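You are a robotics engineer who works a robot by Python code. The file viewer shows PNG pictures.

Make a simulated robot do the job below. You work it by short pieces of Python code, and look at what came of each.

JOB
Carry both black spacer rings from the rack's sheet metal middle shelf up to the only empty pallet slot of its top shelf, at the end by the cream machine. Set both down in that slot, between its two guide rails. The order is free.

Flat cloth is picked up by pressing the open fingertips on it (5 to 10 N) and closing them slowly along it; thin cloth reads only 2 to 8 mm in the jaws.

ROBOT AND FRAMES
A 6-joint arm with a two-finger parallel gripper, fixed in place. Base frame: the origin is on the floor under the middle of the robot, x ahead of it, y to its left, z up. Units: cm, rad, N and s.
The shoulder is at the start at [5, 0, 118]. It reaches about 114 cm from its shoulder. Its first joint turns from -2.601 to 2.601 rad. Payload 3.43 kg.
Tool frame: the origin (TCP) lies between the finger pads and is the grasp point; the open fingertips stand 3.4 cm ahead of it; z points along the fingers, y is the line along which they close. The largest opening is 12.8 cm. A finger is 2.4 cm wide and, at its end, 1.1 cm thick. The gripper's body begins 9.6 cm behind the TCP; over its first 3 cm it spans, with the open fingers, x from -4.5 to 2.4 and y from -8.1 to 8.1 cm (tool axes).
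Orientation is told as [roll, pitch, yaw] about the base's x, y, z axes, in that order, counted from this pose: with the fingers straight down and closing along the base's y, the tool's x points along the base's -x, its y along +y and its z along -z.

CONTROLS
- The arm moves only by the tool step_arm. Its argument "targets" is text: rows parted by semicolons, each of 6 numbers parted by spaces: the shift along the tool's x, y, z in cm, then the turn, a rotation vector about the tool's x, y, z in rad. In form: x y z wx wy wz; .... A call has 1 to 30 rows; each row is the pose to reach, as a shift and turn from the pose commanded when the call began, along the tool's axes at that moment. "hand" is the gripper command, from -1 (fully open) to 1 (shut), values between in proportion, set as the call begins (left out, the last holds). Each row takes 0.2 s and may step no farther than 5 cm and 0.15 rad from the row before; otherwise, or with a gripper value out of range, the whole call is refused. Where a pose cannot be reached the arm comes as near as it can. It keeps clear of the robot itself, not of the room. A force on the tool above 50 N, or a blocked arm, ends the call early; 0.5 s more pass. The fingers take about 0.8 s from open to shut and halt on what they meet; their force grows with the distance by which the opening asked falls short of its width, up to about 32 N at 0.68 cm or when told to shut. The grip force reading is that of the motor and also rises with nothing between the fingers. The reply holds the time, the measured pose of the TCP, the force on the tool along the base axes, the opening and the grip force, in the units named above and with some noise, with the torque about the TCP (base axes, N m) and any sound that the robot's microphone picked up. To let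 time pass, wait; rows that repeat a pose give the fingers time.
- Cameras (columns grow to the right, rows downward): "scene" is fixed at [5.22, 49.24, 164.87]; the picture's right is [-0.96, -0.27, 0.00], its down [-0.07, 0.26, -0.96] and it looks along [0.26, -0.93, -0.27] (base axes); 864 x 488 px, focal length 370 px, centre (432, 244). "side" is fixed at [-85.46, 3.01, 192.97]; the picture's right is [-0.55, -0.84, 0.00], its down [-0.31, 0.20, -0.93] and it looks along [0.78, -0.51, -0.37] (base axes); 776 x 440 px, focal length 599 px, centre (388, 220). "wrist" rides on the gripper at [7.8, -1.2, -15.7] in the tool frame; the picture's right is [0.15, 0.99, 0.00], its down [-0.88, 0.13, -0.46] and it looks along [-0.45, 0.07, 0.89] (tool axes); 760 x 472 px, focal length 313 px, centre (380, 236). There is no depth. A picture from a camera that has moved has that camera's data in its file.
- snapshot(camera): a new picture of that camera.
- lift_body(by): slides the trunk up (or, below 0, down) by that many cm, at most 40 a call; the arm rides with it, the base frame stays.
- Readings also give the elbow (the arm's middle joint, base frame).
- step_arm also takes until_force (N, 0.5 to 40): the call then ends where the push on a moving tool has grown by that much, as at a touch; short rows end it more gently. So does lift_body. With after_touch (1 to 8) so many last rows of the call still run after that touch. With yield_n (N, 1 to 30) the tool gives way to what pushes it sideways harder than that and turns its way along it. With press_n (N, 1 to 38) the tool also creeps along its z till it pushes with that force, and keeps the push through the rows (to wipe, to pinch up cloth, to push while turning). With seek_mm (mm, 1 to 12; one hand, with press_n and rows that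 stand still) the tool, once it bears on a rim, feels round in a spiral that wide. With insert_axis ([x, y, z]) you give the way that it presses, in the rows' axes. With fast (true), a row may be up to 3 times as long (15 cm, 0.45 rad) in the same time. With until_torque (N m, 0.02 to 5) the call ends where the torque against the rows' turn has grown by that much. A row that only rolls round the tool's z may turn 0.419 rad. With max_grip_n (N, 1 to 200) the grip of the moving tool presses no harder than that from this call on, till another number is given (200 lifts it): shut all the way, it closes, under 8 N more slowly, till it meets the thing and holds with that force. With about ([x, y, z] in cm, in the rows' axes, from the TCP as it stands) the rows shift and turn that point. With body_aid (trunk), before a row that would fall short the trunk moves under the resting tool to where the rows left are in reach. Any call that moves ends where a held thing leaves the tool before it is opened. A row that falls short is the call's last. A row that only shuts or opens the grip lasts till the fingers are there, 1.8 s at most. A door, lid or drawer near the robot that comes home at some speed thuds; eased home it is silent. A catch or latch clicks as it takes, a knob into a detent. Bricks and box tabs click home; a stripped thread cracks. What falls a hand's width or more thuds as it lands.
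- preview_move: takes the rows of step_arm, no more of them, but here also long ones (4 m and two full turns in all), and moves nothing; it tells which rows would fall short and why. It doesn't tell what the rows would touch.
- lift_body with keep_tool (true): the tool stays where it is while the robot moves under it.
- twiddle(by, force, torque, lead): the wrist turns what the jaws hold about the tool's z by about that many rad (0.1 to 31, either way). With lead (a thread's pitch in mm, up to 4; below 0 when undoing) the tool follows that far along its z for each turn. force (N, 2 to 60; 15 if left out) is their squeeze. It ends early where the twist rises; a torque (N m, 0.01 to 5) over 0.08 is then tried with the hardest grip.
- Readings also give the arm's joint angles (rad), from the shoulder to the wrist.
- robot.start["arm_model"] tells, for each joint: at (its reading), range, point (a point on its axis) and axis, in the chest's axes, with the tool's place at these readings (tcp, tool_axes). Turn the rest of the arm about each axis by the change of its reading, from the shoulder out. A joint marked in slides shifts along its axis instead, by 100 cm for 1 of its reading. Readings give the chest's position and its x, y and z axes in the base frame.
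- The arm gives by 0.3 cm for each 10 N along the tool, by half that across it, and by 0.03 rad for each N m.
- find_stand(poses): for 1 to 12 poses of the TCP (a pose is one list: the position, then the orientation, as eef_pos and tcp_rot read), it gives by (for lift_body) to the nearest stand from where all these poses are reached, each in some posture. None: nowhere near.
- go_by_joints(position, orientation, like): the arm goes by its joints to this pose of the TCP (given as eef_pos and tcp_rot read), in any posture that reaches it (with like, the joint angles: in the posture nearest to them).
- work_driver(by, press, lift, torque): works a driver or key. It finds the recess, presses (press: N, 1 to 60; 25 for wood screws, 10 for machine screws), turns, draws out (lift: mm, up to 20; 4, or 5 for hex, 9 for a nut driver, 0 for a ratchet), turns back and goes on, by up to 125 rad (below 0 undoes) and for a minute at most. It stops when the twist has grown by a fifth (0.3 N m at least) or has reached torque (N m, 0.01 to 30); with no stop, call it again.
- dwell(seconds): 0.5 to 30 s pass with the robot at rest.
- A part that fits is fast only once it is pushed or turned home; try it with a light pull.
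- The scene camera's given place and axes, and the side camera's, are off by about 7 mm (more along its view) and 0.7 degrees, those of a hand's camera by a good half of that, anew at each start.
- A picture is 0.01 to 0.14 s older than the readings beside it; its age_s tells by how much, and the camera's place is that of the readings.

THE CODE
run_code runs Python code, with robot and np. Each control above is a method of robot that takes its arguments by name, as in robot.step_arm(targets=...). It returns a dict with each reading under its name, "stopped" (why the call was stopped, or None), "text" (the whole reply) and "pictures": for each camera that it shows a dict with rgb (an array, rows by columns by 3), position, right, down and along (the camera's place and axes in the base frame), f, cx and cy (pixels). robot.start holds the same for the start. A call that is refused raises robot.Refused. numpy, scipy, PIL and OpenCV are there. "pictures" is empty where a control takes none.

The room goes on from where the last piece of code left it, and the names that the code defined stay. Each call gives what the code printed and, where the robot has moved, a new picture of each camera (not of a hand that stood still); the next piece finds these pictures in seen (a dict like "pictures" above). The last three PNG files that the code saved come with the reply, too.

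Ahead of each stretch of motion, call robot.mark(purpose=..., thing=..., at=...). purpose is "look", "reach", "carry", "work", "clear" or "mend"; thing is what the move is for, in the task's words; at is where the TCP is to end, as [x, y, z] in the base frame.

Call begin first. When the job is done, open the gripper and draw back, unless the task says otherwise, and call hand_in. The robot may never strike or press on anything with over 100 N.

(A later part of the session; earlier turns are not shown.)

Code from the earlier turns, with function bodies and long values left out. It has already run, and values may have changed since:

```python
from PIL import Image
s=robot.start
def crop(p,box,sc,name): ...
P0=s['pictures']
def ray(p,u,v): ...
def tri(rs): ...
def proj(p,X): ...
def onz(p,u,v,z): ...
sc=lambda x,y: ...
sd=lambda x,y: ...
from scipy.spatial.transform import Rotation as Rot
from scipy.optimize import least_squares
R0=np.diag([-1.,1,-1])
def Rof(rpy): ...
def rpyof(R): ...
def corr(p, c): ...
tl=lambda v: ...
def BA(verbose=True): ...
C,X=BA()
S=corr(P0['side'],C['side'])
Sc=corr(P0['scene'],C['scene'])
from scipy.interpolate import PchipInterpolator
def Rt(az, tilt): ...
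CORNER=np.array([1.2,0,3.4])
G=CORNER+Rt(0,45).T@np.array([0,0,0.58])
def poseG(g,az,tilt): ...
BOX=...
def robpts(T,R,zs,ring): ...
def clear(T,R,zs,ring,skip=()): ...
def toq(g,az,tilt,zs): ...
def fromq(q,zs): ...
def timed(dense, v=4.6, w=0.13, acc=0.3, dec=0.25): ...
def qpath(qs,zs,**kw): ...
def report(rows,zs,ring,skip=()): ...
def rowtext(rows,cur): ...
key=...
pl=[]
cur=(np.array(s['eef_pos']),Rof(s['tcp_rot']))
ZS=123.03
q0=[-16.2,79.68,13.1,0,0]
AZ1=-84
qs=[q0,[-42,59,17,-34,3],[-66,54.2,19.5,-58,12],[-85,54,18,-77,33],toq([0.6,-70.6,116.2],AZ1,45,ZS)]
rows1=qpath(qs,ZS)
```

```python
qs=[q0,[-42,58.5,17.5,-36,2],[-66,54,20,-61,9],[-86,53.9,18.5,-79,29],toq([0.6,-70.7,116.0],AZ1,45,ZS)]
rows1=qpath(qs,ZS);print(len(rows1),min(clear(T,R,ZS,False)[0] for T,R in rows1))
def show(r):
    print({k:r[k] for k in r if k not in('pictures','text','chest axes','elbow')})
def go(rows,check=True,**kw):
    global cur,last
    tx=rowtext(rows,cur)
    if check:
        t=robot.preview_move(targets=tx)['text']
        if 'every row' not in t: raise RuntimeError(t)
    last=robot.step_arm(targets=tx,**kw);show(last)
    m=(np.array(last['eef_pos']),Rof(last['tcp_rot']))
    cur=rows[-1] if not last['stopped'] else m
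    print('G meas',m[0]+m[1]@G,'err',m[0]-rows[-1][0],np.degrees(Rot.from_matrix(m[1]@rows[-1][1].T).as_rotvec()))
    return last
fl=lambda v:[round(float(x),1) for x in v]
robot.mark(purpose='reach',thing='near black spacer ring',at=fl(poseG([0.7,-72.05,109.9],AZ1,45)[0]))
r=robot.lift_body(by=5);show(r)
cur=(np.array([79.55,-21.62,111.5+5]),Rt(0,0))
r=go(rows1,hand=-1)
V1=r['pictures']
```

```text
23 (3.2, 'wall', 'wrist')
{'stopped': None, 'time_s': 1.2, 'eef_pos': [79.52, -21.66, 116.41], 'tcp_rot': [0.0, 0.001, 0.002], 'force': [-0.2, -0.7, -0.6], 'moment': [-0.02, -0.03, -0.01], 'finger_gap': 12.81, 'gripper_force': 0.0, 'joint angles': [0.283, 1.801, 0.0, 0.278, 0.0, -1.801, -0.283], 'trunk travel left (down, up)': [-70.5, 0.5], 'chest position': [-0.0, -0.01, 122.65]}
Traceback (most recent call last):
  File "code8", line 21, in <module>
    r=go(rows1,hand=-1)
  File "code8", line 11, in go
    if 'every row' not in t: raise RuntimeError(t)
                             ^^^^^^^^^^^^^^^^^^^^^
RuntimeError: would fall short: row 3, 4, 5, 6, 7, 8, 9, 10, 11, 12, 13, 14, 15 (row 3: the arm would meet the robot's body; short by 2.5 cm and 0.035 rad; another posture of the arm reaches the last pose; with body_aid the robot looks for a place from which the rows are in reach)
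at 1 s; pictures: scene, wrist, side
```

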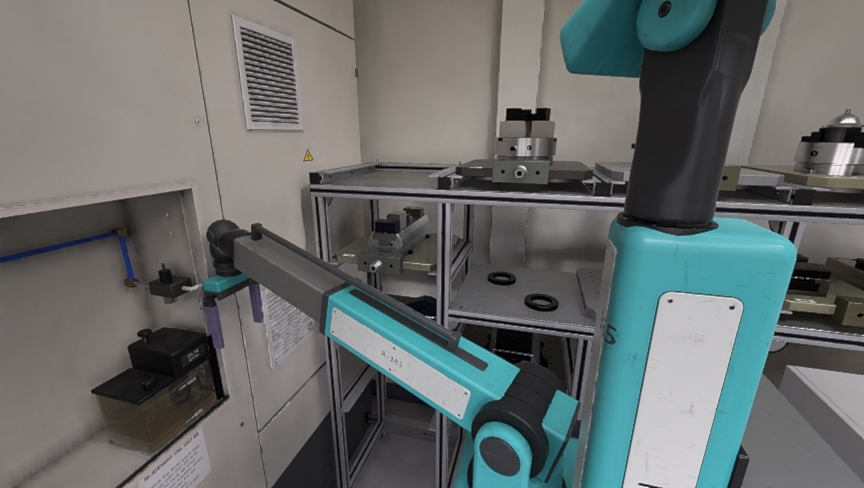

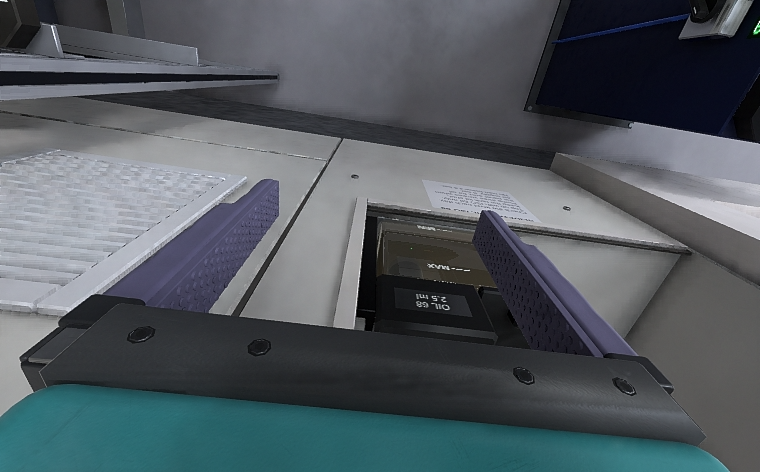

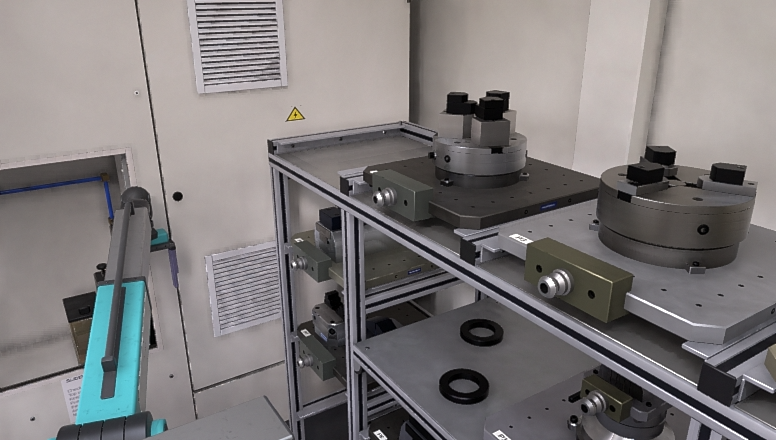

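```python
ZS=122.8
end=toq([0.6,-70.7,116.0],AZ1,45,ZS)
cands={'a':[q0,[-42,58.5,16,-42,12],[-66,54,19,-66,14],[-86,53.9,18.5,-82,29],end],
'b':[q0,[-42,58.5,16,-42,3],[-66,54,19,-66,10],[-86,53.9,18.5,-82,29],end],
'c':[q0,[-42,58.5,14,-42,18],[-66,54,18,-66,20],[-86,53.9,18.5,-82,29],end],
'd':[q0,[-42,58.5,16,-38,12],[-66,54,19,-61,14],[-86,53.9,18.5,-79,29],end]}
RW={}
for k,qs in cands.items():
    RW[k]=qpath(qs,ZS);print(k,len(RW[k]),min(clear(T,R,ZS,False)[0] for T,R in RW[k][1:]),robot.preview_move(targets=rowtext(RW[k],cur))['text'][:220])
```

```text
a 23 (4.3, 'rbay', 'finger') every row is in reach
b 23 (4.3, 'mid', 'finger') every row is in reach
c 24 (1.8, 'rbay', 'finger') every row is in reach
d 23 (4.4, 'mid', 'finger') every row is in reach
at 1 s; pictures: scene, wrist, side
```

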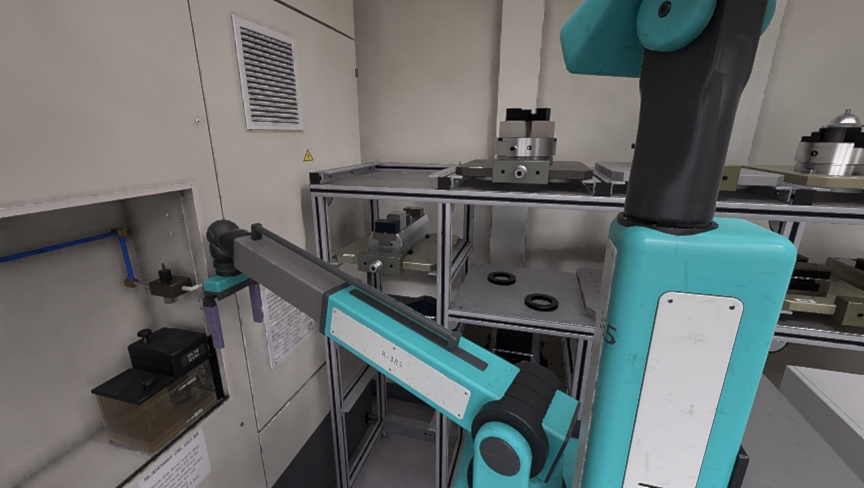

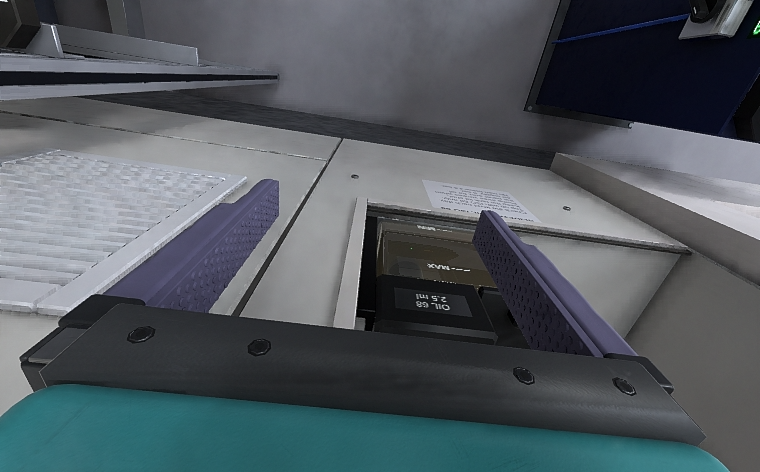

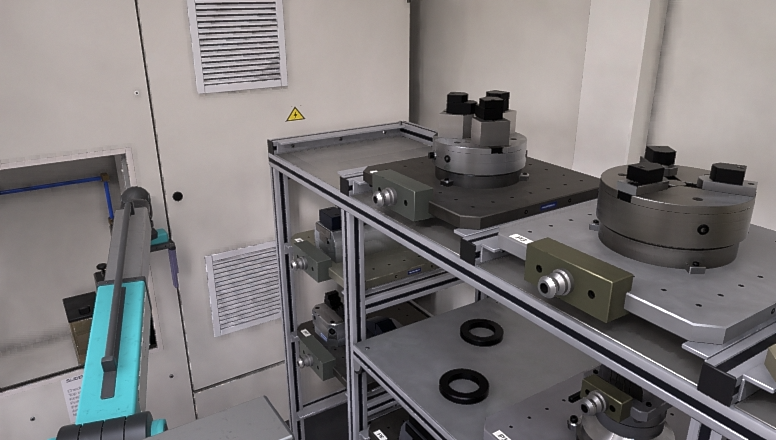

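```python
r=go(RW['d'],check=False,hand=-1)
V1=r['pictures'];print(list(V1));M1=r
```

```text
{'stopped': None, 'time_s': 6.3, 'eef_pos': [0.47, -69.12, 118.87], 'tcp_rot': [0.0, -0.787, -1.467], 'force': [1.1, 0.3, -0.6], 'moment': [-0.02, 0.02, -0.02], 'finger_gap': 12.81, 'gripper_force': 0.1, 'joint angles': [1.693, 1.822, 0.0, 0.019, 0.183, -1.056, -0.25], "joints allow a turn about the tool's z of": [3.142, -2.618], 'trunk travel left (down, up)': [-70.5, 0.5], 'chest position': [-0.02, -0.0, 122.65]}
G meas [  0.63 -70.67 116.2 ] err [0.03 0.03 0.2 ] [-0.09 -0.01 -0.05]
[]
at 6 s; pictures: scene, wrist, side
```

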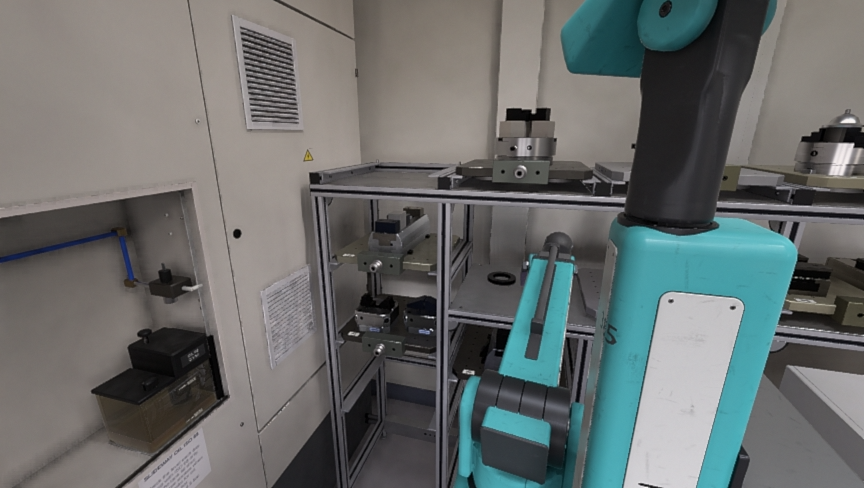

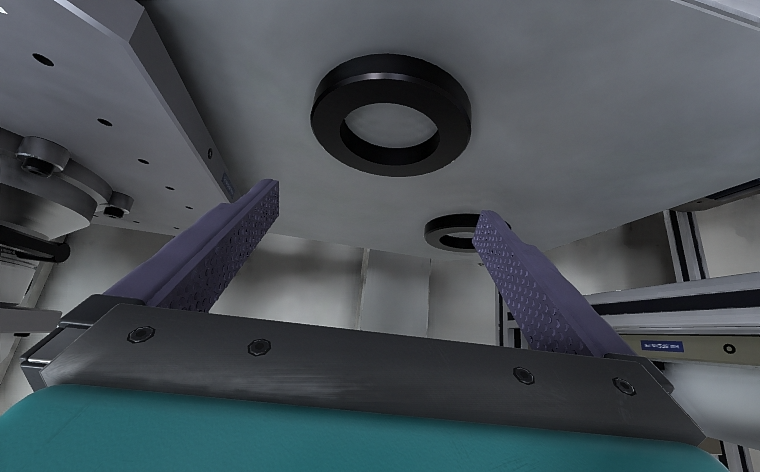

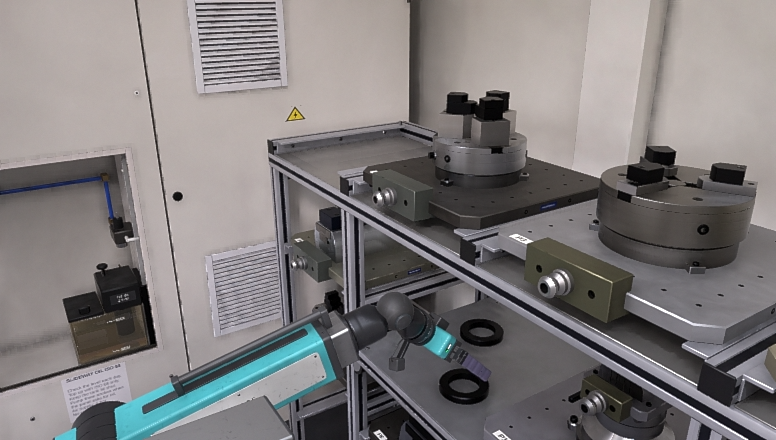

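```python
import cv2
from scipy.ndimage import map_coordinates, gaussian_filter
from scipy.spatial import ConvexHull
from PIL import ImageDraw
V1=dict(seen)
def circ(c,r,z,n=180):
    t=np.linspace(0,2*np.pi,n,endpoint=False);return np.stack([c[0]+r*np.cos(t),c[1]+r*np.sin(t),np.full(n,z)],1)
def sdist(poly,q):
    h=ConvexHull(poly);return (q@h.equations[:,:2].T+h.equations[:,2]).max(1)
def edges(p,c,rmax,n=72):
    g=p['rgb'].astype(float).mean(2);inn=[];out=[]
    for a in np.linspace(0,2*np.pi,n,endpoint=False):
        t=np.arange(0,rmax,0.05);u=c[0]+t*np.cos(a);v=c[1]+t*np.sin(a)
        val=map_coordinates(g,[v-.5,u-.5],order=1)
        bg=np.median(val[:30]);th=(bg*0.85+np.percentile(val,8)+5)/2
        d=np.where(val<th)[0]
        if not len(d):continue
        inn.append((u[d[0]],v[d[0]]))
        if d[-1]<len(t)-5: out.append((u[d[-1]],v[d[-1]]))
    return np.array(inn),np.array(out)
def ringres(q,E,c,Ro,Ri,H):
    inn,out=E
    ro=sdist(np.vstack([proj(q,circ(c,Ro,c[2]+h)) for h in(-H/2,H/2)]),out)
    ri=np.maximum(*[sdist(proj(q,circ(c,Ri,c[2]+h)),inn) for h in(-H/2,H/2)])
    return np.concatenate([ro,ri])
def overlay(p,box,sc_,name,curves=(),dots=(),gain=1.6):
    im=Image.fromarray(np.clip(p['rgb']*float(gain),0,255).astype(np.uint8)).crop(box);im=im.resize((im.width*sc_,im.height*sc_),Image.BICUBIC);d=ImageDraw.Draw(im)
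    for cv in curves: d.line([((u-box[0])*sc_,(v-box[1])*sc_) for u,v in cv],fill=(0,255,0))
    for u,v in dots:
        x,y=(u-box[0])*sc_,(v-box[1])*sc_;d.ellipse([x-2,y-2,x+2,y+2],fill=(255,0,0))
    im.save(name)
E1=edges(V1['wrist'],(391,125),95)
for nm,q in(('raw',V1['wrist']),('corr',corr(V1['wrist'],C['wrist']))):
    o=least_squares(lambda x:ringres(q,E1,x[:3],5.6,x[3],x[4]),[0.7,-72,109.9,3.5,1.6],loss='soft_l1')
    print(nm,o.x,np.std(o.fun))
x=o.x
overlay(V1['wrist'],(290,35,500,195),5,'a.png',[proj(q,circ(x,rr,x[2]+h*x[4]/2)) for rr in(5.6,x[3]) for h in(-1,1)],np.vstack(E1))
T1,R1=np.array(M1['eef_pos']),Rof(M1['tcp_rot'])
overlay(V1['side'],(370,280,520,415),8,'b.png',[],[proj(S,T1+R1@[a,b,3.4]) for a in(-1.2,1.2) for b in(-7.5,-6.4,6.4,7.5)]+[proj(S,T1-24.6*R1[:,2]),proj(S,V1['wrist']['position'])])
overlay(V1['scene'],(480,210,600,310),8,'c.png',[],[proj(Sc,T1-24.6*R1[:,2])])
```

```text
raw [  0.85 -71.58 110.18   3.46   1.47] 0.3441132719405556
corr [  0.86 -71.95 109.85   3.45   1.47] 0.34729214984283907
at 6 s; pictures: a.png, b.png, c.png
```

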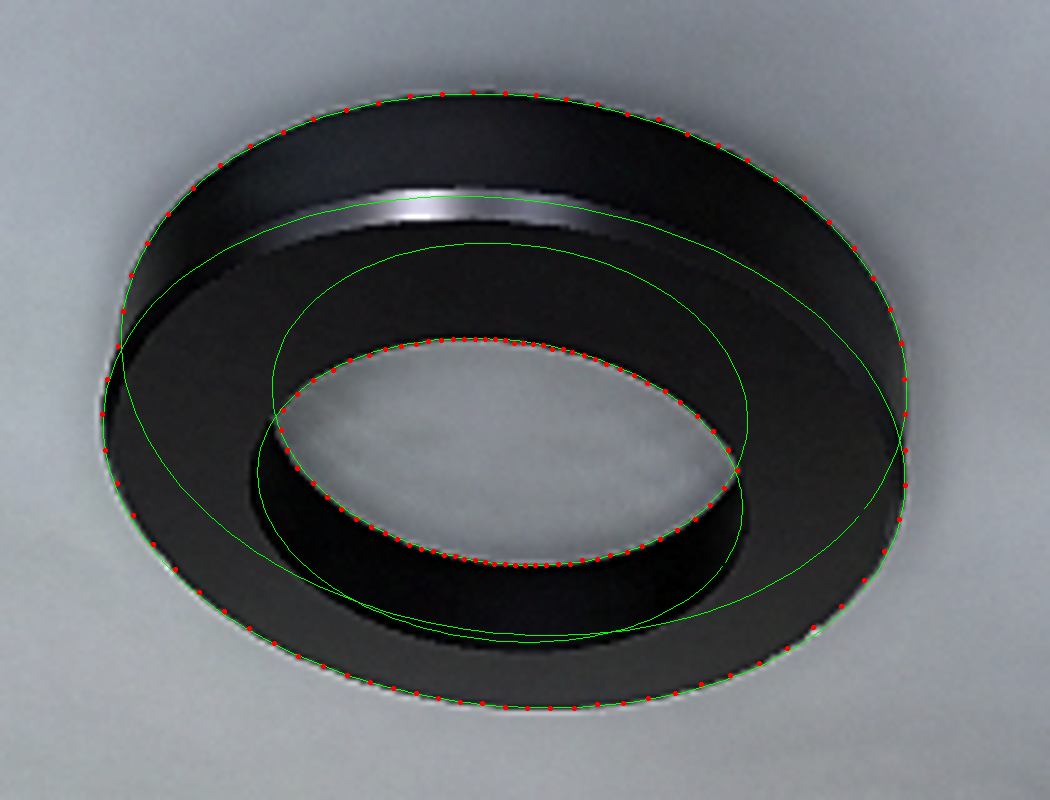

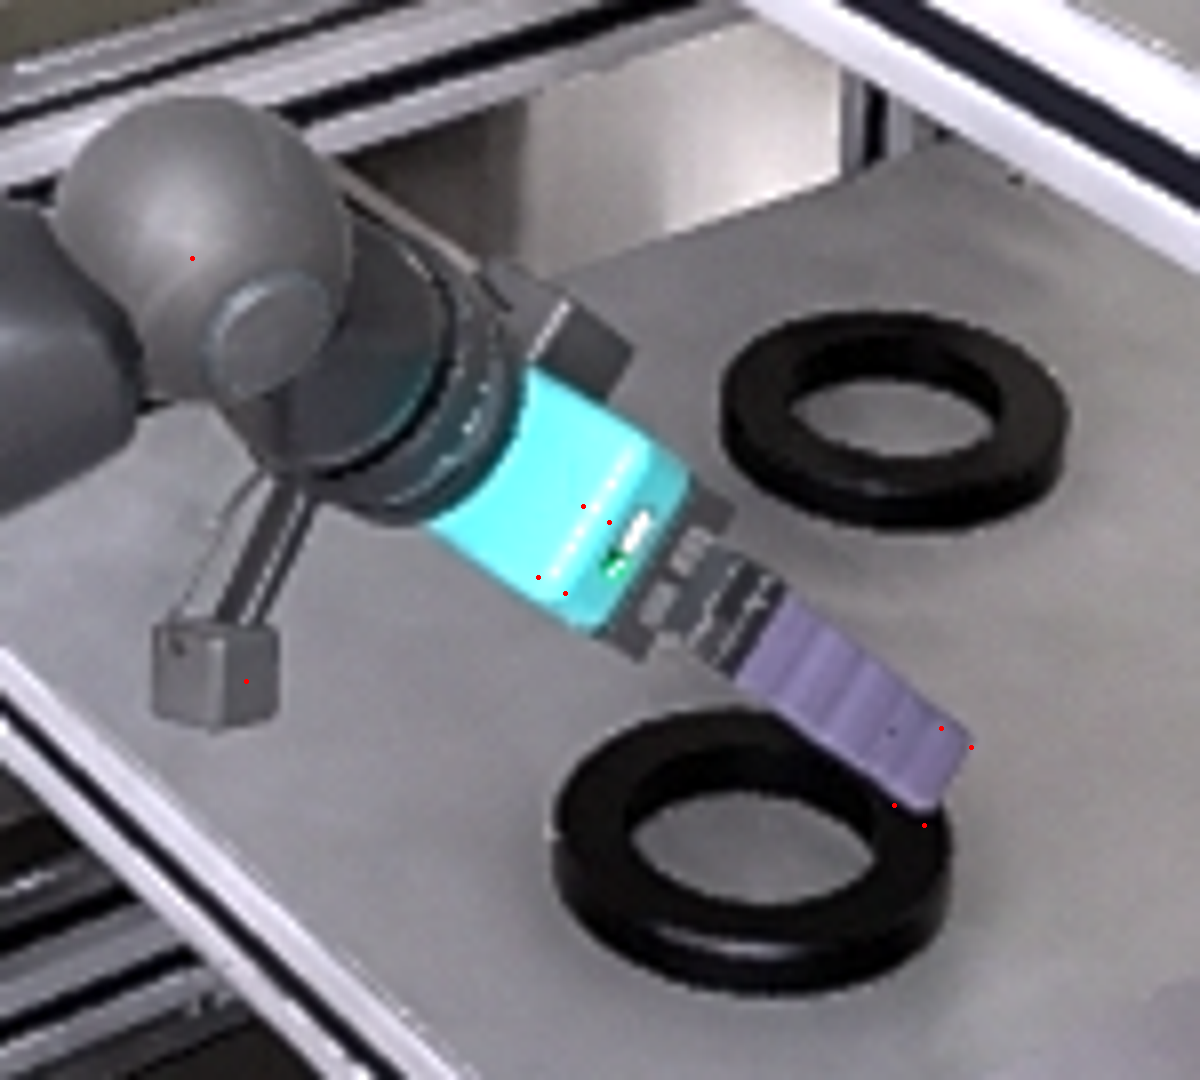

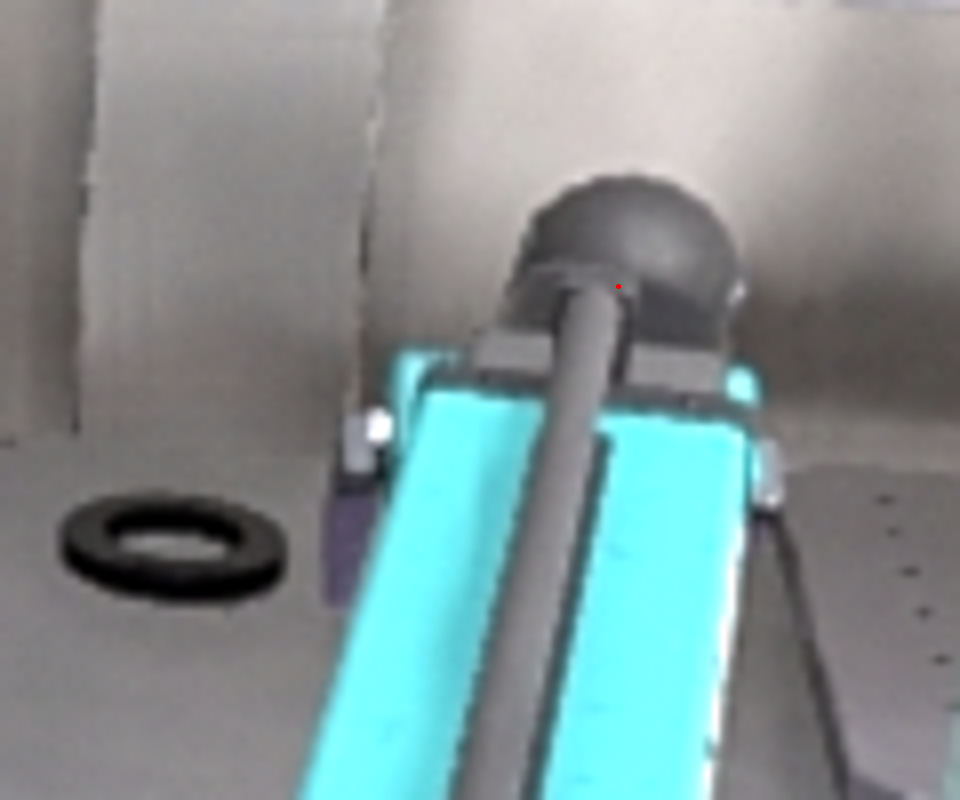

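```python
def gpath(ws,**kw):
    ws=np.array(ws,float)
    u=np.concatenate([[0],np.cumsum(np.linalg.norm(np.diff(ws[:,:3],axis=0),axis=1)+1e-3)])
    f=PchipInterpolator(u,ws)
    return timed([poseG(w[:3],w[3],w[4]) for w in f(np.linspace(0,u[-1],1500))],**kw)
cur=(T1.copy(),cur[1])
g0=cur[0]+cur[1]@G
rows=gpath([[*g0,AZ1,45],[0.85,-72.0,112,AZ1,45],[0.85,-72.0,109.78,AZ1,45]],v=0.5,acc=0.5,dec=0.3)
print(len(rows),[clear(T,R,ZS,False)[1] for T,R in rows])
r=go(rows,until_force=5)
```

```text
16 [np.float64(54.0), np.float64(54.1), np.float64(54.2), np.float64(54.2), np.float64(54.3), np.float64(54.4), np.float64(54.4), np.float64(54.4), np.float64(54.4), np.float64(54.3), np.float64(54.2), np.float64(54.2), np.float64(54.1), np.float64(54.0), np.float64(54.0), np.float64(54.0)]
{'stopped': None, 'time_s': 9.9, 'eef_pos': [0.68, -70.5, 112.14], 'tcp_rot': [0.0, -0.787, -1.467], 'force': [-0.3, 0.0, 0.1], 'moment': [0.02, 0.02, 0.01], 'finger_gap': 12.81, 'gripper_force': 0.0, 'joint angles': [1.686, 1.695, 0.0, 0.019, 0.192, -0.927, -0.271], "joints allow a turn about the tool's z of": [3.142, -2.618], 'trunk travel left (down, up)': [-70.5, 0.5], 'chest position': [-0.02, -0.01, 122.66]}
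G meas [  0.84 -72.05 109.47] err [-0.01 -0.05 -0.31] [-0.09 -0.01 -0.05]
at 10 s; pictures: scene, wrist, side
```

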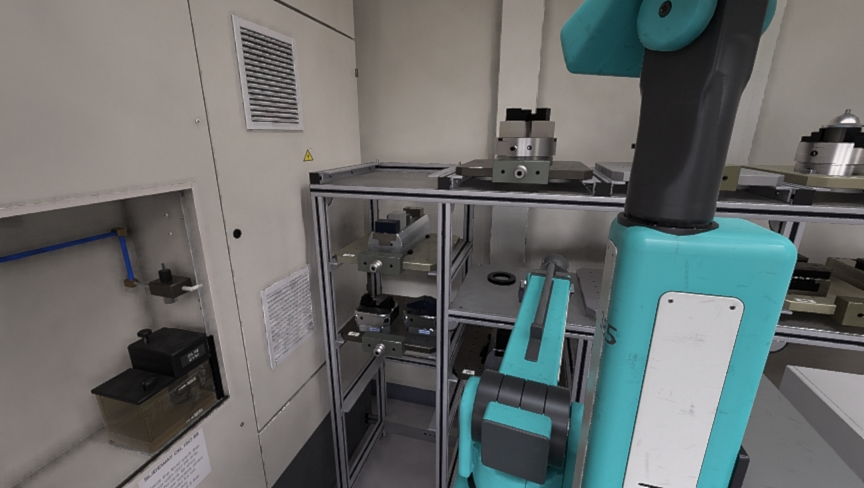

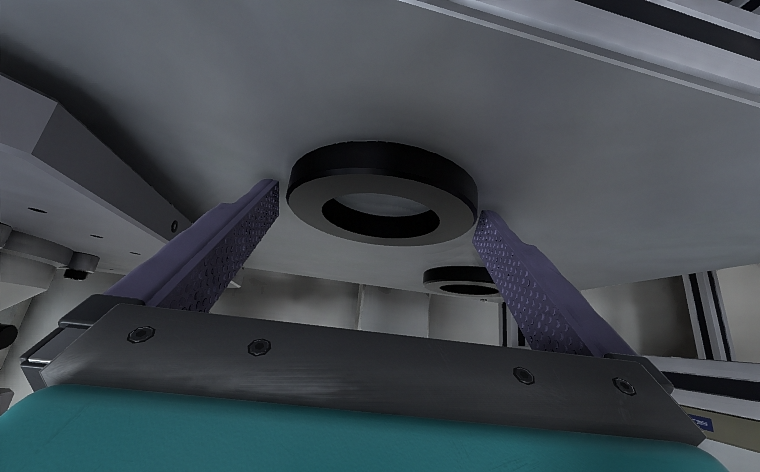

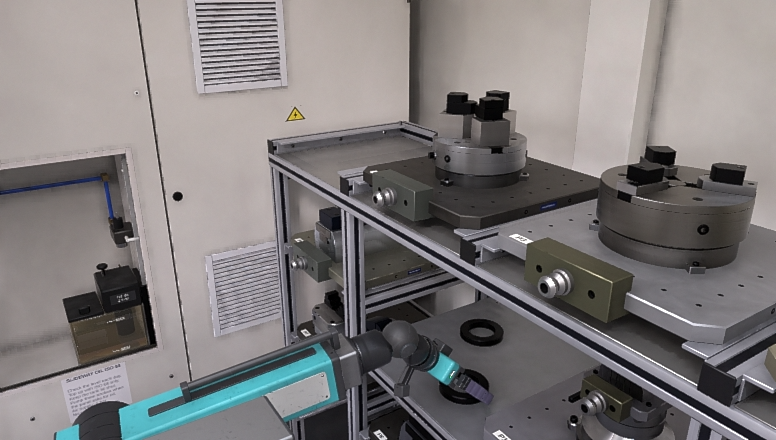

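```python
V2=dict(seen);M2=r
for V,M in((V1,M1),(V2,M2),(P0,s)):
    T,R=np.array(M['eef_pos']),Rof(M['tcp_rot']);print(R.T@(V['wrist']['position']-T),V['wrist']['position'])
def edges2(q,c,Ro=5.6,Ri=3.45,H=1.47,w=6,skip=None):
    g=gaussian_filter(q['rgb'].astype(float).mean(2),0.6)
    P=np.vstack([proj(q,circ(c,Ro,c[2]+h,60)) for h in(-H/2,H/2)]);P=P[ConvexHull(P).vertices]
    out=[]
    for i in range(len(P)):
        t=P[(i+1)%len(P)]-P[i-1];n=np.array([t[1],-t[0]])/np.linalg.norm(t)
        tt=np.arange(-w,w,0.1);uv=P[i]+tt[:,None]*n
        val=map_coordinates(g,[uv[:,1]-.5,uv[:,0]-.5],order=3);d=np.gradient(val);out.append(uv[d.argmax()])
    return np.array(out)
q2=corr(V2['wrist'],C['wrist'])
out2=edges2(q2,[0.86,-71.95,109.8],w=5)
def prof(c,Ro,H=1.6,ch=0.17): return np.vstack([circ(c,Ro-a,c[2]+b) for a,b in((ch,-H/2),(0,-H/2+ch),(0,H/2-ch),(ch,H/2))])
o=least_squares(lambda x:sdist(proj(q2,prof(x,5.6)),out2),[0.8,-72,109.8],loss='soft_l1');print(o.x,np.std(o.fun));x=o.x
q1=corr(V1['wrist'],C['wrist'])
o=least_squares(lambda x:np.concatenate([sdist(proj(q2,prof(x,x[3],x[4])),out2),sdist(proj(q1,prof(x,x[3],x[4])),E1[1])]),[0.8,-72,109.8,5.6,1.6],loss='soft_l1');print(o.x,np.std(o.fun))
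T2,R2=np.array(M2['eef_pos']),Rof(M2['tcp_rot'])
overlay(V2['wrist'],(230,120,550,280),4,'a.png',[proj(q2,circ(x,5.6,x[2]+h*.63)) for h in(-1,1)]+[proj(q2,[x+sg*6.4*R2[:,1]+[0,0,h] for h in(-.8,.8)]) for sg in(-1,1)],out2,gain=2)
overlay(V2['side'],(410,340,520,425),10,'b.png')
```

```text
[  7.69  -1.11 -15.76] [ -2.35 -52.73 124.55]
[  7.84  -1.11 -15.66] [ -2.15 -54.08 117.64]
[  7.77  -1.1  -15.63] [ 71.8  -22.78 127.12]
[  0.81 -71.72 109.77] 0.43526116803986986
[  0.92 -72.39 109.46   5.74   1.78] 0.27314354310028743
at 10 s; pictures: a.png, b.png
```

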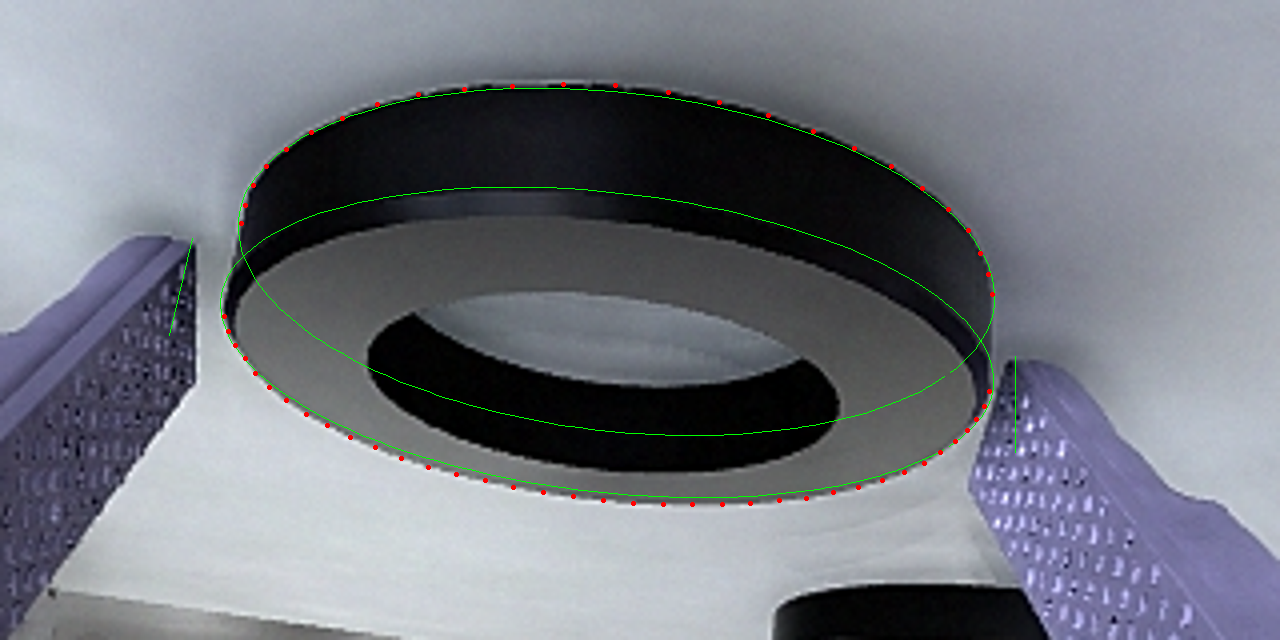

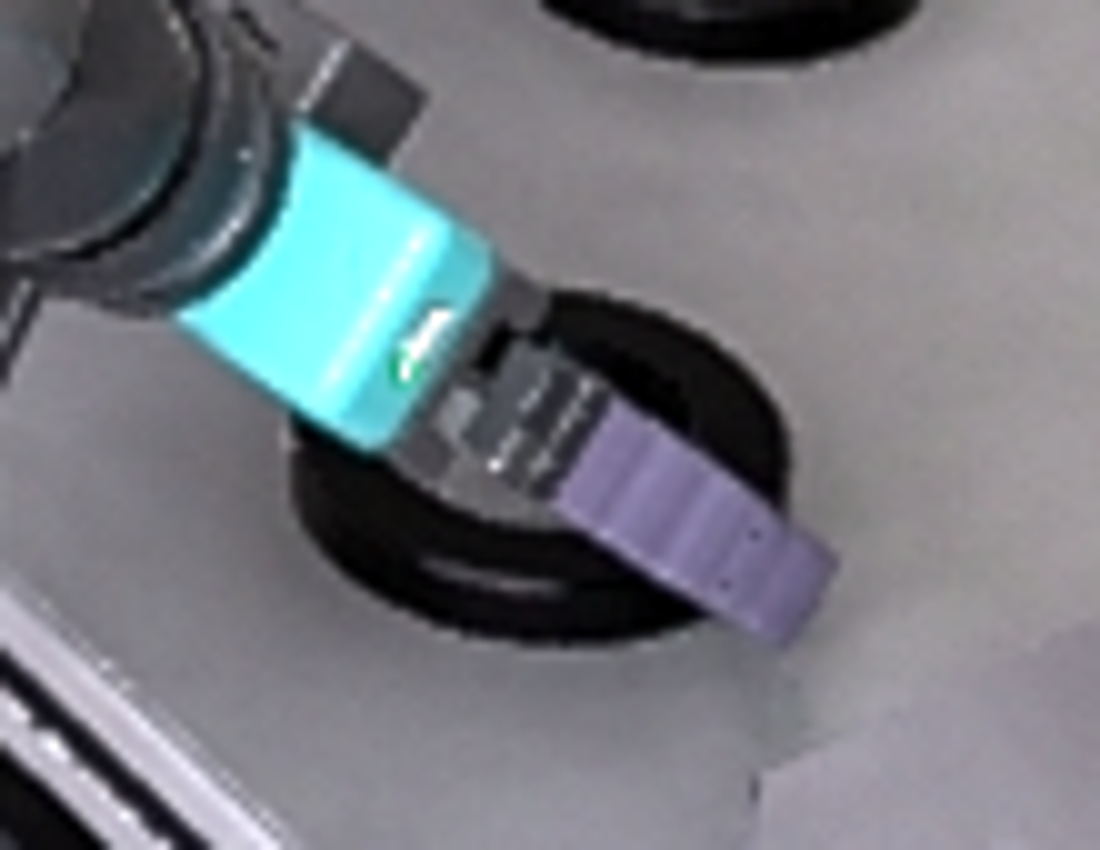

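```python
cur=(T2.copy(),cur[1]);ZS=122.66
r=go([cur],check=False,hand=1)
gg=cur[0]+cur[1]@G
PUT1=[49.7,-81.3];AZP1=-64
qs=[toq(gg,AZ1,45,ZS),toq(gg+[0.2,0.2,3.5],AZ1,45,ZS),[-86,53.9,23,-84,38],[-66,53.9,36,-71,32],[-55,63,44.5,-61,38],toq([46,-62,156.5],-61,45,ZS),toq([49,-76,154],-63,45,ZS),toq(PUT1+[151.0],AZP1,45,ZS)]
rowsC=qpath(qs,ZS,v=4.2,acc=0.22,dec=0.2);print(len(rowsC));report(rowsC,ZS,True)
print(robot.preview_move(targets=rowtext(rowsC[:30],cur))['text'])
```

```text
{'stopped': None, 'time_s': 11.2, 'eef_pos': [0.64, -70.49, 112.14], 'tcp_rot': [0.001, -0.788, -1.471], 'force': [1.8, 0.5, 0.4], 'mean force': [0.53, 0.03, 0.49], 'moment': [-0.03, 0.0, -0.02], 'finger_gap': 11.47, 'gripper_force': 31.8, 'joint angles': [1.686, 1.695, 0.0, 0.019, 0.192, -0.929, -0.271], "joints allow a turn about the tool's z of": [3.142, -2.618], 'trunk travel left (down, up)': [-70.5, 0.5], 'chest position': [-0.01, -0.01, 122.65]}
G meas [  0.8  -72.04 109.47] err [-0.04  0.01  0.  ] [-0.14 -0.06 -0.24]
28
[  0.86 -72.05 110.38] [  0. -45. -84.] (0.5, 'mid', 'ring') 54.1 8.3 54.5
[  0.96 -71.96 112.15] [  0. -45. -84.] (2.3, 'mid', 'ring') 54.3 10.1 56.3
[  1.59 -71.38 114.62] [  0. -45. -84.] (4.7, 'mid', 'ring') 54.3 12.9 59.3
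[  3.77 -69.99 117.07] [ -0. -43. -84.] (5.8, 'top', 'wrist') 54.2 16.3 64.0
[  6.69 -68.12 119.15] [  0. -40. -84.] (5.1, 'top', 'wrist') 54.0 19.5 69.2
[  9.66 -66.11 121.12] [ -0. -38. -84.] (4.8, 'top', 'wrist') 53.9 22.5 74.2
[ 12.61 -64.19 123.08] [  0. -37. -83.] (4.5, 'top', 'wrist') 53.9 25.3 78.5
[ 15.77 -62.14 124.71] [  0. -35. -82.] (4.0, 'top', 'body') 53.9 27.6 82.3
[ 18.94 -59.98 126.15] [  0. -34. -79.] (3.7, 'rbay', 'finger') 53.9 29.8 85.7
[ 22.03 -57.67 127.56] [ -0. -33. -77.] (2.3, 'rbay', 'finger') 53.9 31.9 88.9
[ 24.98 -55.22 129.05] [ -0. -32. -74.] (1.9, 'rbay', 'ring') 53.9 34.0 91.8
[ 27.65 -52.67 130.82] [  0. -32. -71.] (2.2, 'rbay', 'ring') 53.9 36.4 94.4
[ 30.33 -51.03 133.45] [  0. -33. -68.] (3.4, 'rbay', 'ring') 54.9 38.8 96.2
[ 32.95 -50.16 136.5 ] [ -0. -34. -65.] (4.3, 'rbay', 'ring') 56.6 41.0 97.2
[ 35.44 -49.81 139.75] [  0. -35. -63.] (4.6, 'rbay', 'ring') 58.8 42.9 97.6
[ 37.76 -50.27 143.1 ] [  0. -37. -61.] (4.2, 'rbay', 'ring') 61.5 44.3 97.3
[ 39.59 -52.45 146.06] [  0. -39. -61.] (2.0, 'top', 'ring') 64.7 44.5 95.6
[ 41.28 -55.   148.86] [  0. -41. -61.] (0.0, 'rbay', 'ring') 67.9 44.5 93.6
[ 42.97 -57.53 151.66] [  0. -43. -61.] (0.0, 'railL', 'finger') 71.1 44.4 91.7
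[ 44.68 -60.08 154.45] [  0. -44. -61.] (1.0, 'railL', 'finger') 74.5 44.3 90.0
[ 46.42 -62.75 157.  ] [  0. -45. -61.] (4.0, 'railL', 'finger') 78.3 44.0 89.2
[ 47.58 -66.57 157.17] [  0. -45. -61.] (4.8, 'railL', 'finger') 81.2 42.2 87.4
[ 48.27 -70.41 156.19] [  0. -45. -62.] (4.6, 'railL', 'finger') 83.3 40.1 85.2
[ 48.76 -74.19 154.77] [ -0. -45. -63.] (4.4, 'railL', 'finger') 85.1 37.8 82.9
[ 49.17 -77.17 153.47] [  0. -45. -63.] (3.6, 'top', 'ring') 86.5 36.0 81.1
[ 49.46 -79.26 152.35] [ -0. -45. -64.] (2.4, 'rbay', 'ring') 87.5 34.7 79.7
[ 49.63 -80.64 151.47] [ -0. -45. -64.] (1.6, 'top', 'ring') 88.0 33.7 78.8
[ 49.7 -81.3 151. ] [ -0. -45. -64.] (1.1, 'top', 'ring') 88.3 33.2 78.3
every row is in reach
at 11 s; pictures: scene, wrist, side
```

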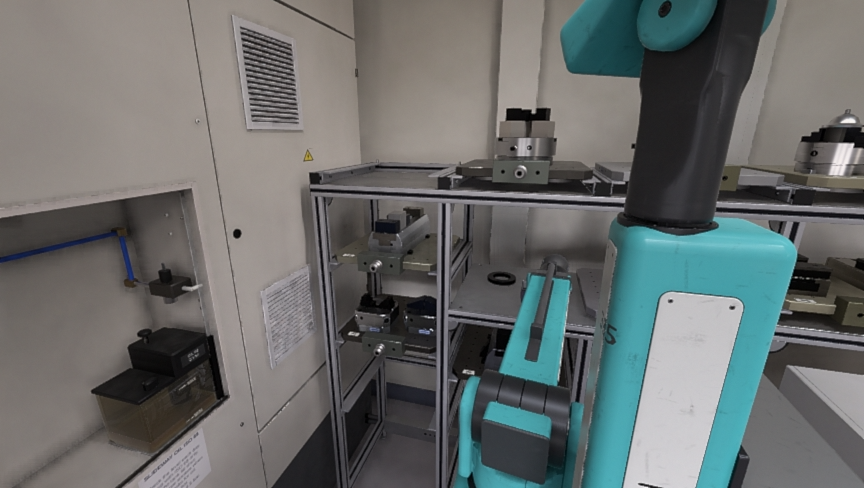

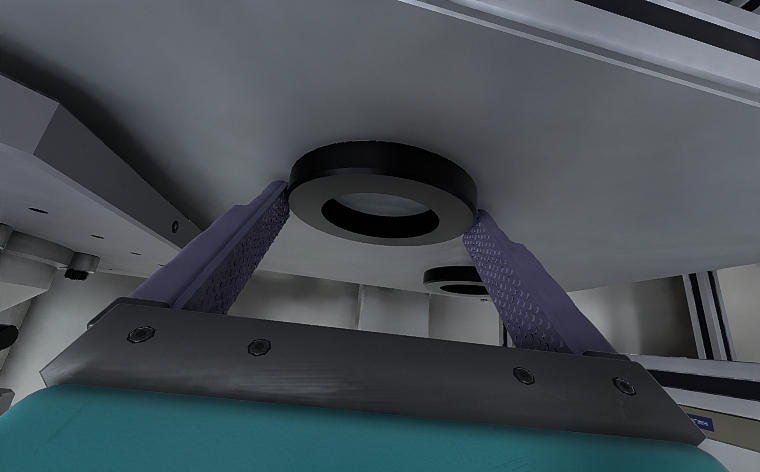

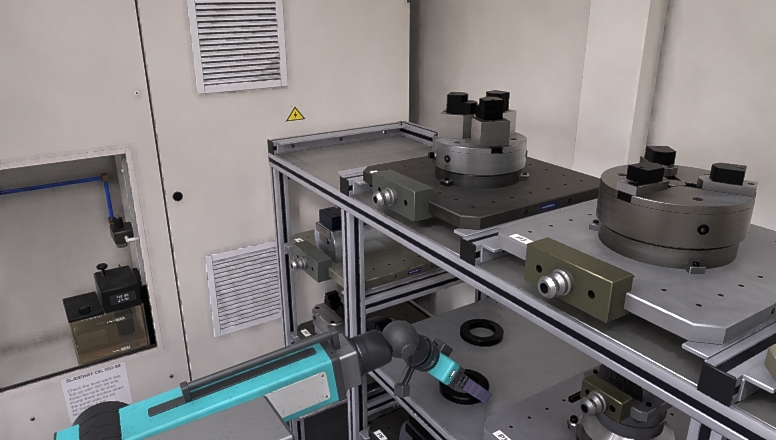

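```python
qs=[toq(gg,AZ1,45,ZS),toq(gg+[0.2,0.2,3.5],AZ1,45,ZS),[-86,53.9,22,-84,36],[-64,53.9,35,-69,27],[-46,64,43.5,-51,36],toq([53,-50.5,153],-51,44,ZS),toq([53.5,-63,155],-56,45,ZS),toq([51,-76,153.2],-62,45,ZS),toq(PUT1+[151.0],AZP1,45,ZS)]
rowsC=qpath(qs,ZS,v=4.3,acc=0.22,dec=0.2);print(len(rowsC));report(rowsC,ZS,True)
print(robot.preview_move(targets=rowtext(rowsC[:30],cur))['text'])
```

```text
30
[  0.86 -72.04 110.39] [  0. -45. -84.] (0.5, 'mid', 'ring') 54.1 8.3 54.5
[  0.97 -71.95 112.27] [  0. -45. -84.] (2.4, 'mid', 'ring') 54.3 10.3 56.4
[  1.77 -71.23 114.75] [  0. -44. -84.] (4.8, 'mid', 'ring') 54.3 13.2 59.7
[  4.27 -69.52 116.86] [  0. -42. -84.] (5.7, 'top', 'wrist') 54.1 16.4 65.2
[  7.47 -67.26 118.6 ] [  0. -38. -84.] (5.1, 'top', 'wrist') 54.0 19.6 71.3
[ 10.59 -65.02 120.37] [ -0. -36. -84.] (5.2, 'top', 'wrist') 53.9 22.4 76.8
[ 13.78 -62.78 122.08] [ -0. -34. -83.] (5.0, 'top', 'wrist') 53.9 25.1 81.6
[ 17.05 -60.41 123.54] [ -0. -32. -81.] (5.0, 'top', 'body') 53.9 27.4 85.9
[ 20.21 -57.96 124.85] [ -0. -30. -78.] (3.0, 'rbay', 'finger') 53.9 29.5 89.7
[ 23.35 -55.36 126.15] [  0. -28. -75.] (2.8, 'rbay', 'ring') 53.9 31.5 93.2
[ 26.42 -52.67 127.53] [  0. -27. -72.] (3.0, 'rbay', 'ring') 53.9 33.5 96.3
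[ 29.38 -50.08 129.08] [ -0. -27. -68.] (4.4, 'rbay', 'ring') 53.9 35.5 98.6
[ 32.64 -48.24 131.12] [  0. -28. -64.] (6.2, 'rbay', 'ring') 54.7 37.4 99.8
[ 35.95 -46.95 133.45] [  0. -29. -61.] (7.5, 'rbay', 'ring') 56.1 39.0 100.2
[ 39.24 -45.95 136.01] [ -0. -30. -57.] (8.4, 'rbay', 'finger') 57.9 40.4 100.1
[ 42.43 -45.24 138.78] [ -0. -32. -54.] (8.8, 'rbay', 'finger') 59.9 41.7 99.5
[ 45.44 -45.04 141.84] [  0. -34. -52.] (8.8, 'rbay', 'finger') 62.3 42.9 98.6
[ 47.89 -46.08 145.21] [ -0. -37. -51.] (7.8, 'top', 'finger') 65.1 43.8 96.8
[ 50.09 -47.84 148.58] [ -0. -40. -51.] (6.1, 'top', 'finger') 67.8 44.4 94.0
[ 52.24 -49.76 151.88] [ -0. -43. -51.] (5.0, 'rbay', 'ring') 70.8 44.7 91.5
[ 53.85 -52.66 154.29] [  0. -44. -52.] (4.7, 'top', 'ring') 74.3 44.3 90.0
[ 54.03 -56.85 154.94] [ -0. -45. -53.] (5.0, 'rbay', 'ring') 76.9 43.0 88.3
[ 53.69 -61.07 155.02] [  0. -45. -55.] (5.1, 'rbay', 'ring') 79.1 41.5 86.7
[ 53.24 -65.29 154.94] [ -0. -45. -57.] (5.0, 'rbay', 'ring') 81.4 40.1 85.1
[ 52.52 -69.46 154.57] [  0. -45. -59.] (4.7, 'top', 'ring') 83.4 38.5 83.6
[ 51.59 -73.59 153.84] [  0. -45. -61.] (3.9, 'rbay', 'ring') 85.3 36.9 82.0
[ 50.82 -76.76 152.96] [ -0. -45. -62.] (3.1, 'top', 'ring') 86.6 35.5 80.6
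[ 50.26 -79.04 152.09] [  0. -45. -63.] (2.2, 'top', 'ring') 87.5 34.4 79.5
[ 49.89 -80.56 151.38] [  0. -45. -64.] (1.5, 'top', 'ring') 88.1 33.6 78.7
[ 49.7 -81.3 151. ] [ -0. -45. -64.] (1.1, 'top', 'ring') 88.3 33.2 78.3
every row is in reach
at 11 s; pictures: scene, wrist, side
```

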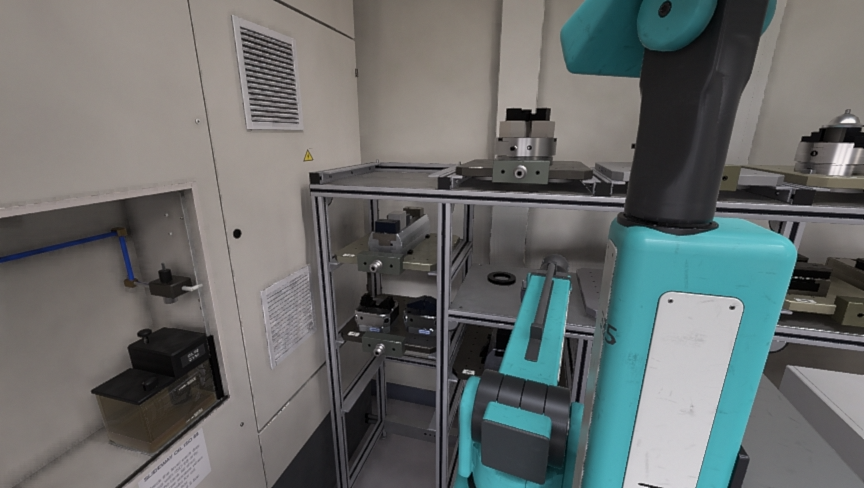

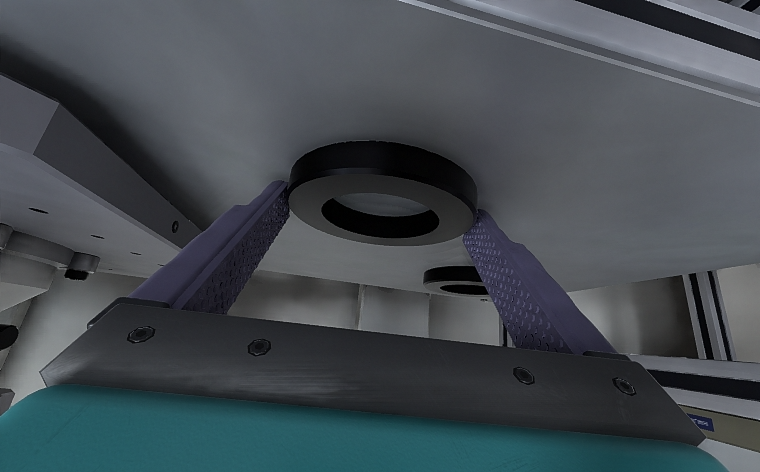

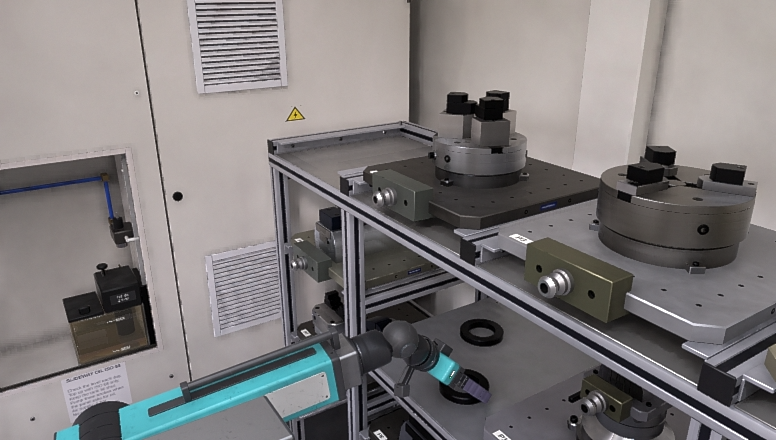

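```python
V3=dict(seen)
robot.mark(purpose='carry',thing='near black spacer ring',at=fl(poseG(PUT1+[149.7],AZP1,45)[0]))
rows=gpath([[*gg,AZ1,45],[*(gg+[0.2,0.3,3.5]),AZ1,45]],v=1.6,acc=0.4,dec=0.5)
r=go(rows)
```

```text
{'stopped': None, 'time_s': 12.3, 'eef_pos': [0.84, -70.1, 115.57], 'tcp_rot': [0.002, -0.783, -1.471], 'force': [-0.2, 0.3, -8.2], 'moment': [0.13, 0.02, -0.01], 'finger_gap': 11.47, 'gripper_force': 31.7, 'joint angles': [1.682, 1.761, 0.0, 0.023, 0.18, -0.998, -0.25], "joints allow a turn about the tool's z of": [3.142, -2.618], 'trunk travel left (down, up)': [-70.5, 0.5], 'chest position': [-0.07, 0.03, 122.7]}
G meas [  1.   -71.64 112.89] err [-0.04  0.1  -0.07] [ 0.14 -0.07 -0.2 ]
at 12 s; pictures: scene, wrist, side
```

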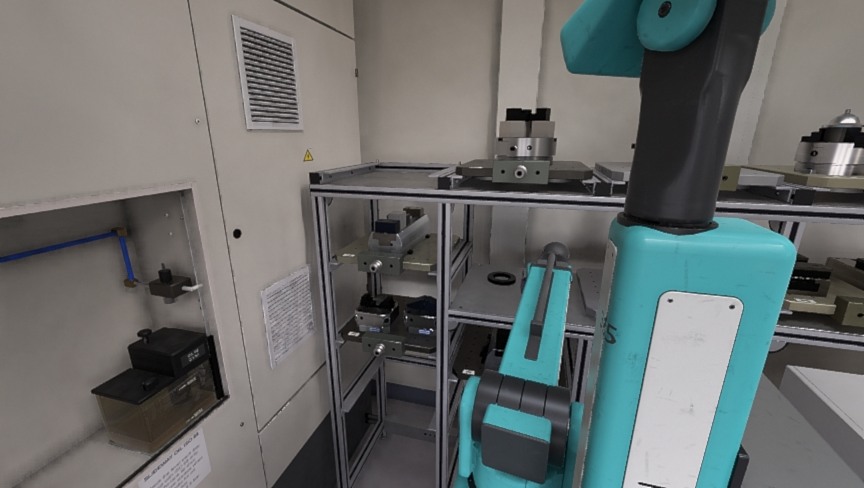

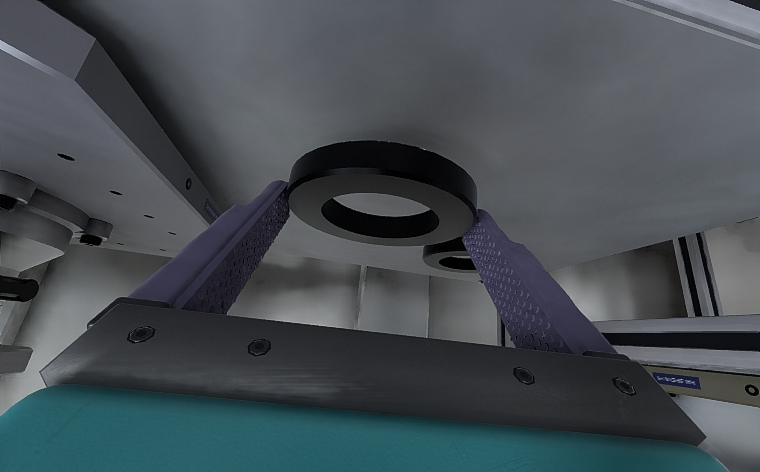

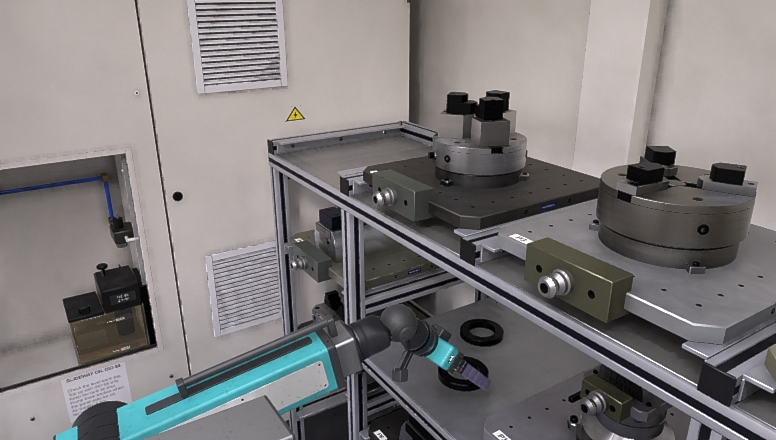

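```python
V4=dict(seen)
gg=cur[0]+cur[1]@G
MIDQ=[[-64,53.7,35,-73,26.5],[-46,64,43.5,-52,36]]
qs=[toq(gg,AZ1,45,ZS),[-86,53.7,22,-84,35]]+MIDQ+[toq([53,-50.5,153],-52,44,ZS),toq([53.5,-63,155],-56,45,ZS),toq([51,-76,153.2],-62,45,ZS),toq(PUT1+[151.2],AZP1,45,ZS)]
rowsC=qpath(qs,ZS,v=4.25,acc=0.22,dec=0.2);print(len(rowsC),[clear(T,R,ZS,True)[0][0] for T,R in rowsC])
assert len(rowsC)<=30 and min(clear(T,R,ZS,True)[0][0] for T,R in rowsC[:-5])>2.8
r=go(rowsC)
```

```text
29 [3.5, 4.4, 5.6, 5.3, 5.5, 5.3, 5.3, 3.5, 3.5, 3.5, 4.9, 6.4, 7.6, 8.4, 8.8, 8.7, 7.7, 6.1, 5.0, 4.7, 5.0, 5.1, 5.0, 4.6, 3.9, 3.1, 2.3, 1.7, 1.3]
{'stopped': 'stopped in row 27: the held thing left the tool; the commanded pose is now the measured one', 'time_s': 18.1, 'eef_pos': [50.24, -75.62, 155.79], 'tcp_rot': [-0.001, -0.784, -1.084], 'force': [0.2, 0.2, -0.3], 'moment': [-0.02, 0.01, -0.03], 'finger_gap': 5.99, 'gripper_force': 0.0, 'joint angles': [1.019, 2.19, 0.0, 0.349, -0.047, -1.408, 0.054], "joints allow a turn about the tool's z of": [2.967, -2.967], 'trunk travel left (down, up)': [-70.3, 0.7], 'chest position': [-0.08, 0.09, 122.85], 'stopped in row 27': 'the held thing left the tool; the commanded pose is now the measured one'}
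G meas [ 50.96 -76.99 153.12] err [1.22 4.28 1.92] [0.05 0.07 1.85]
at 18 s; pictures: scene, wrist, side
```

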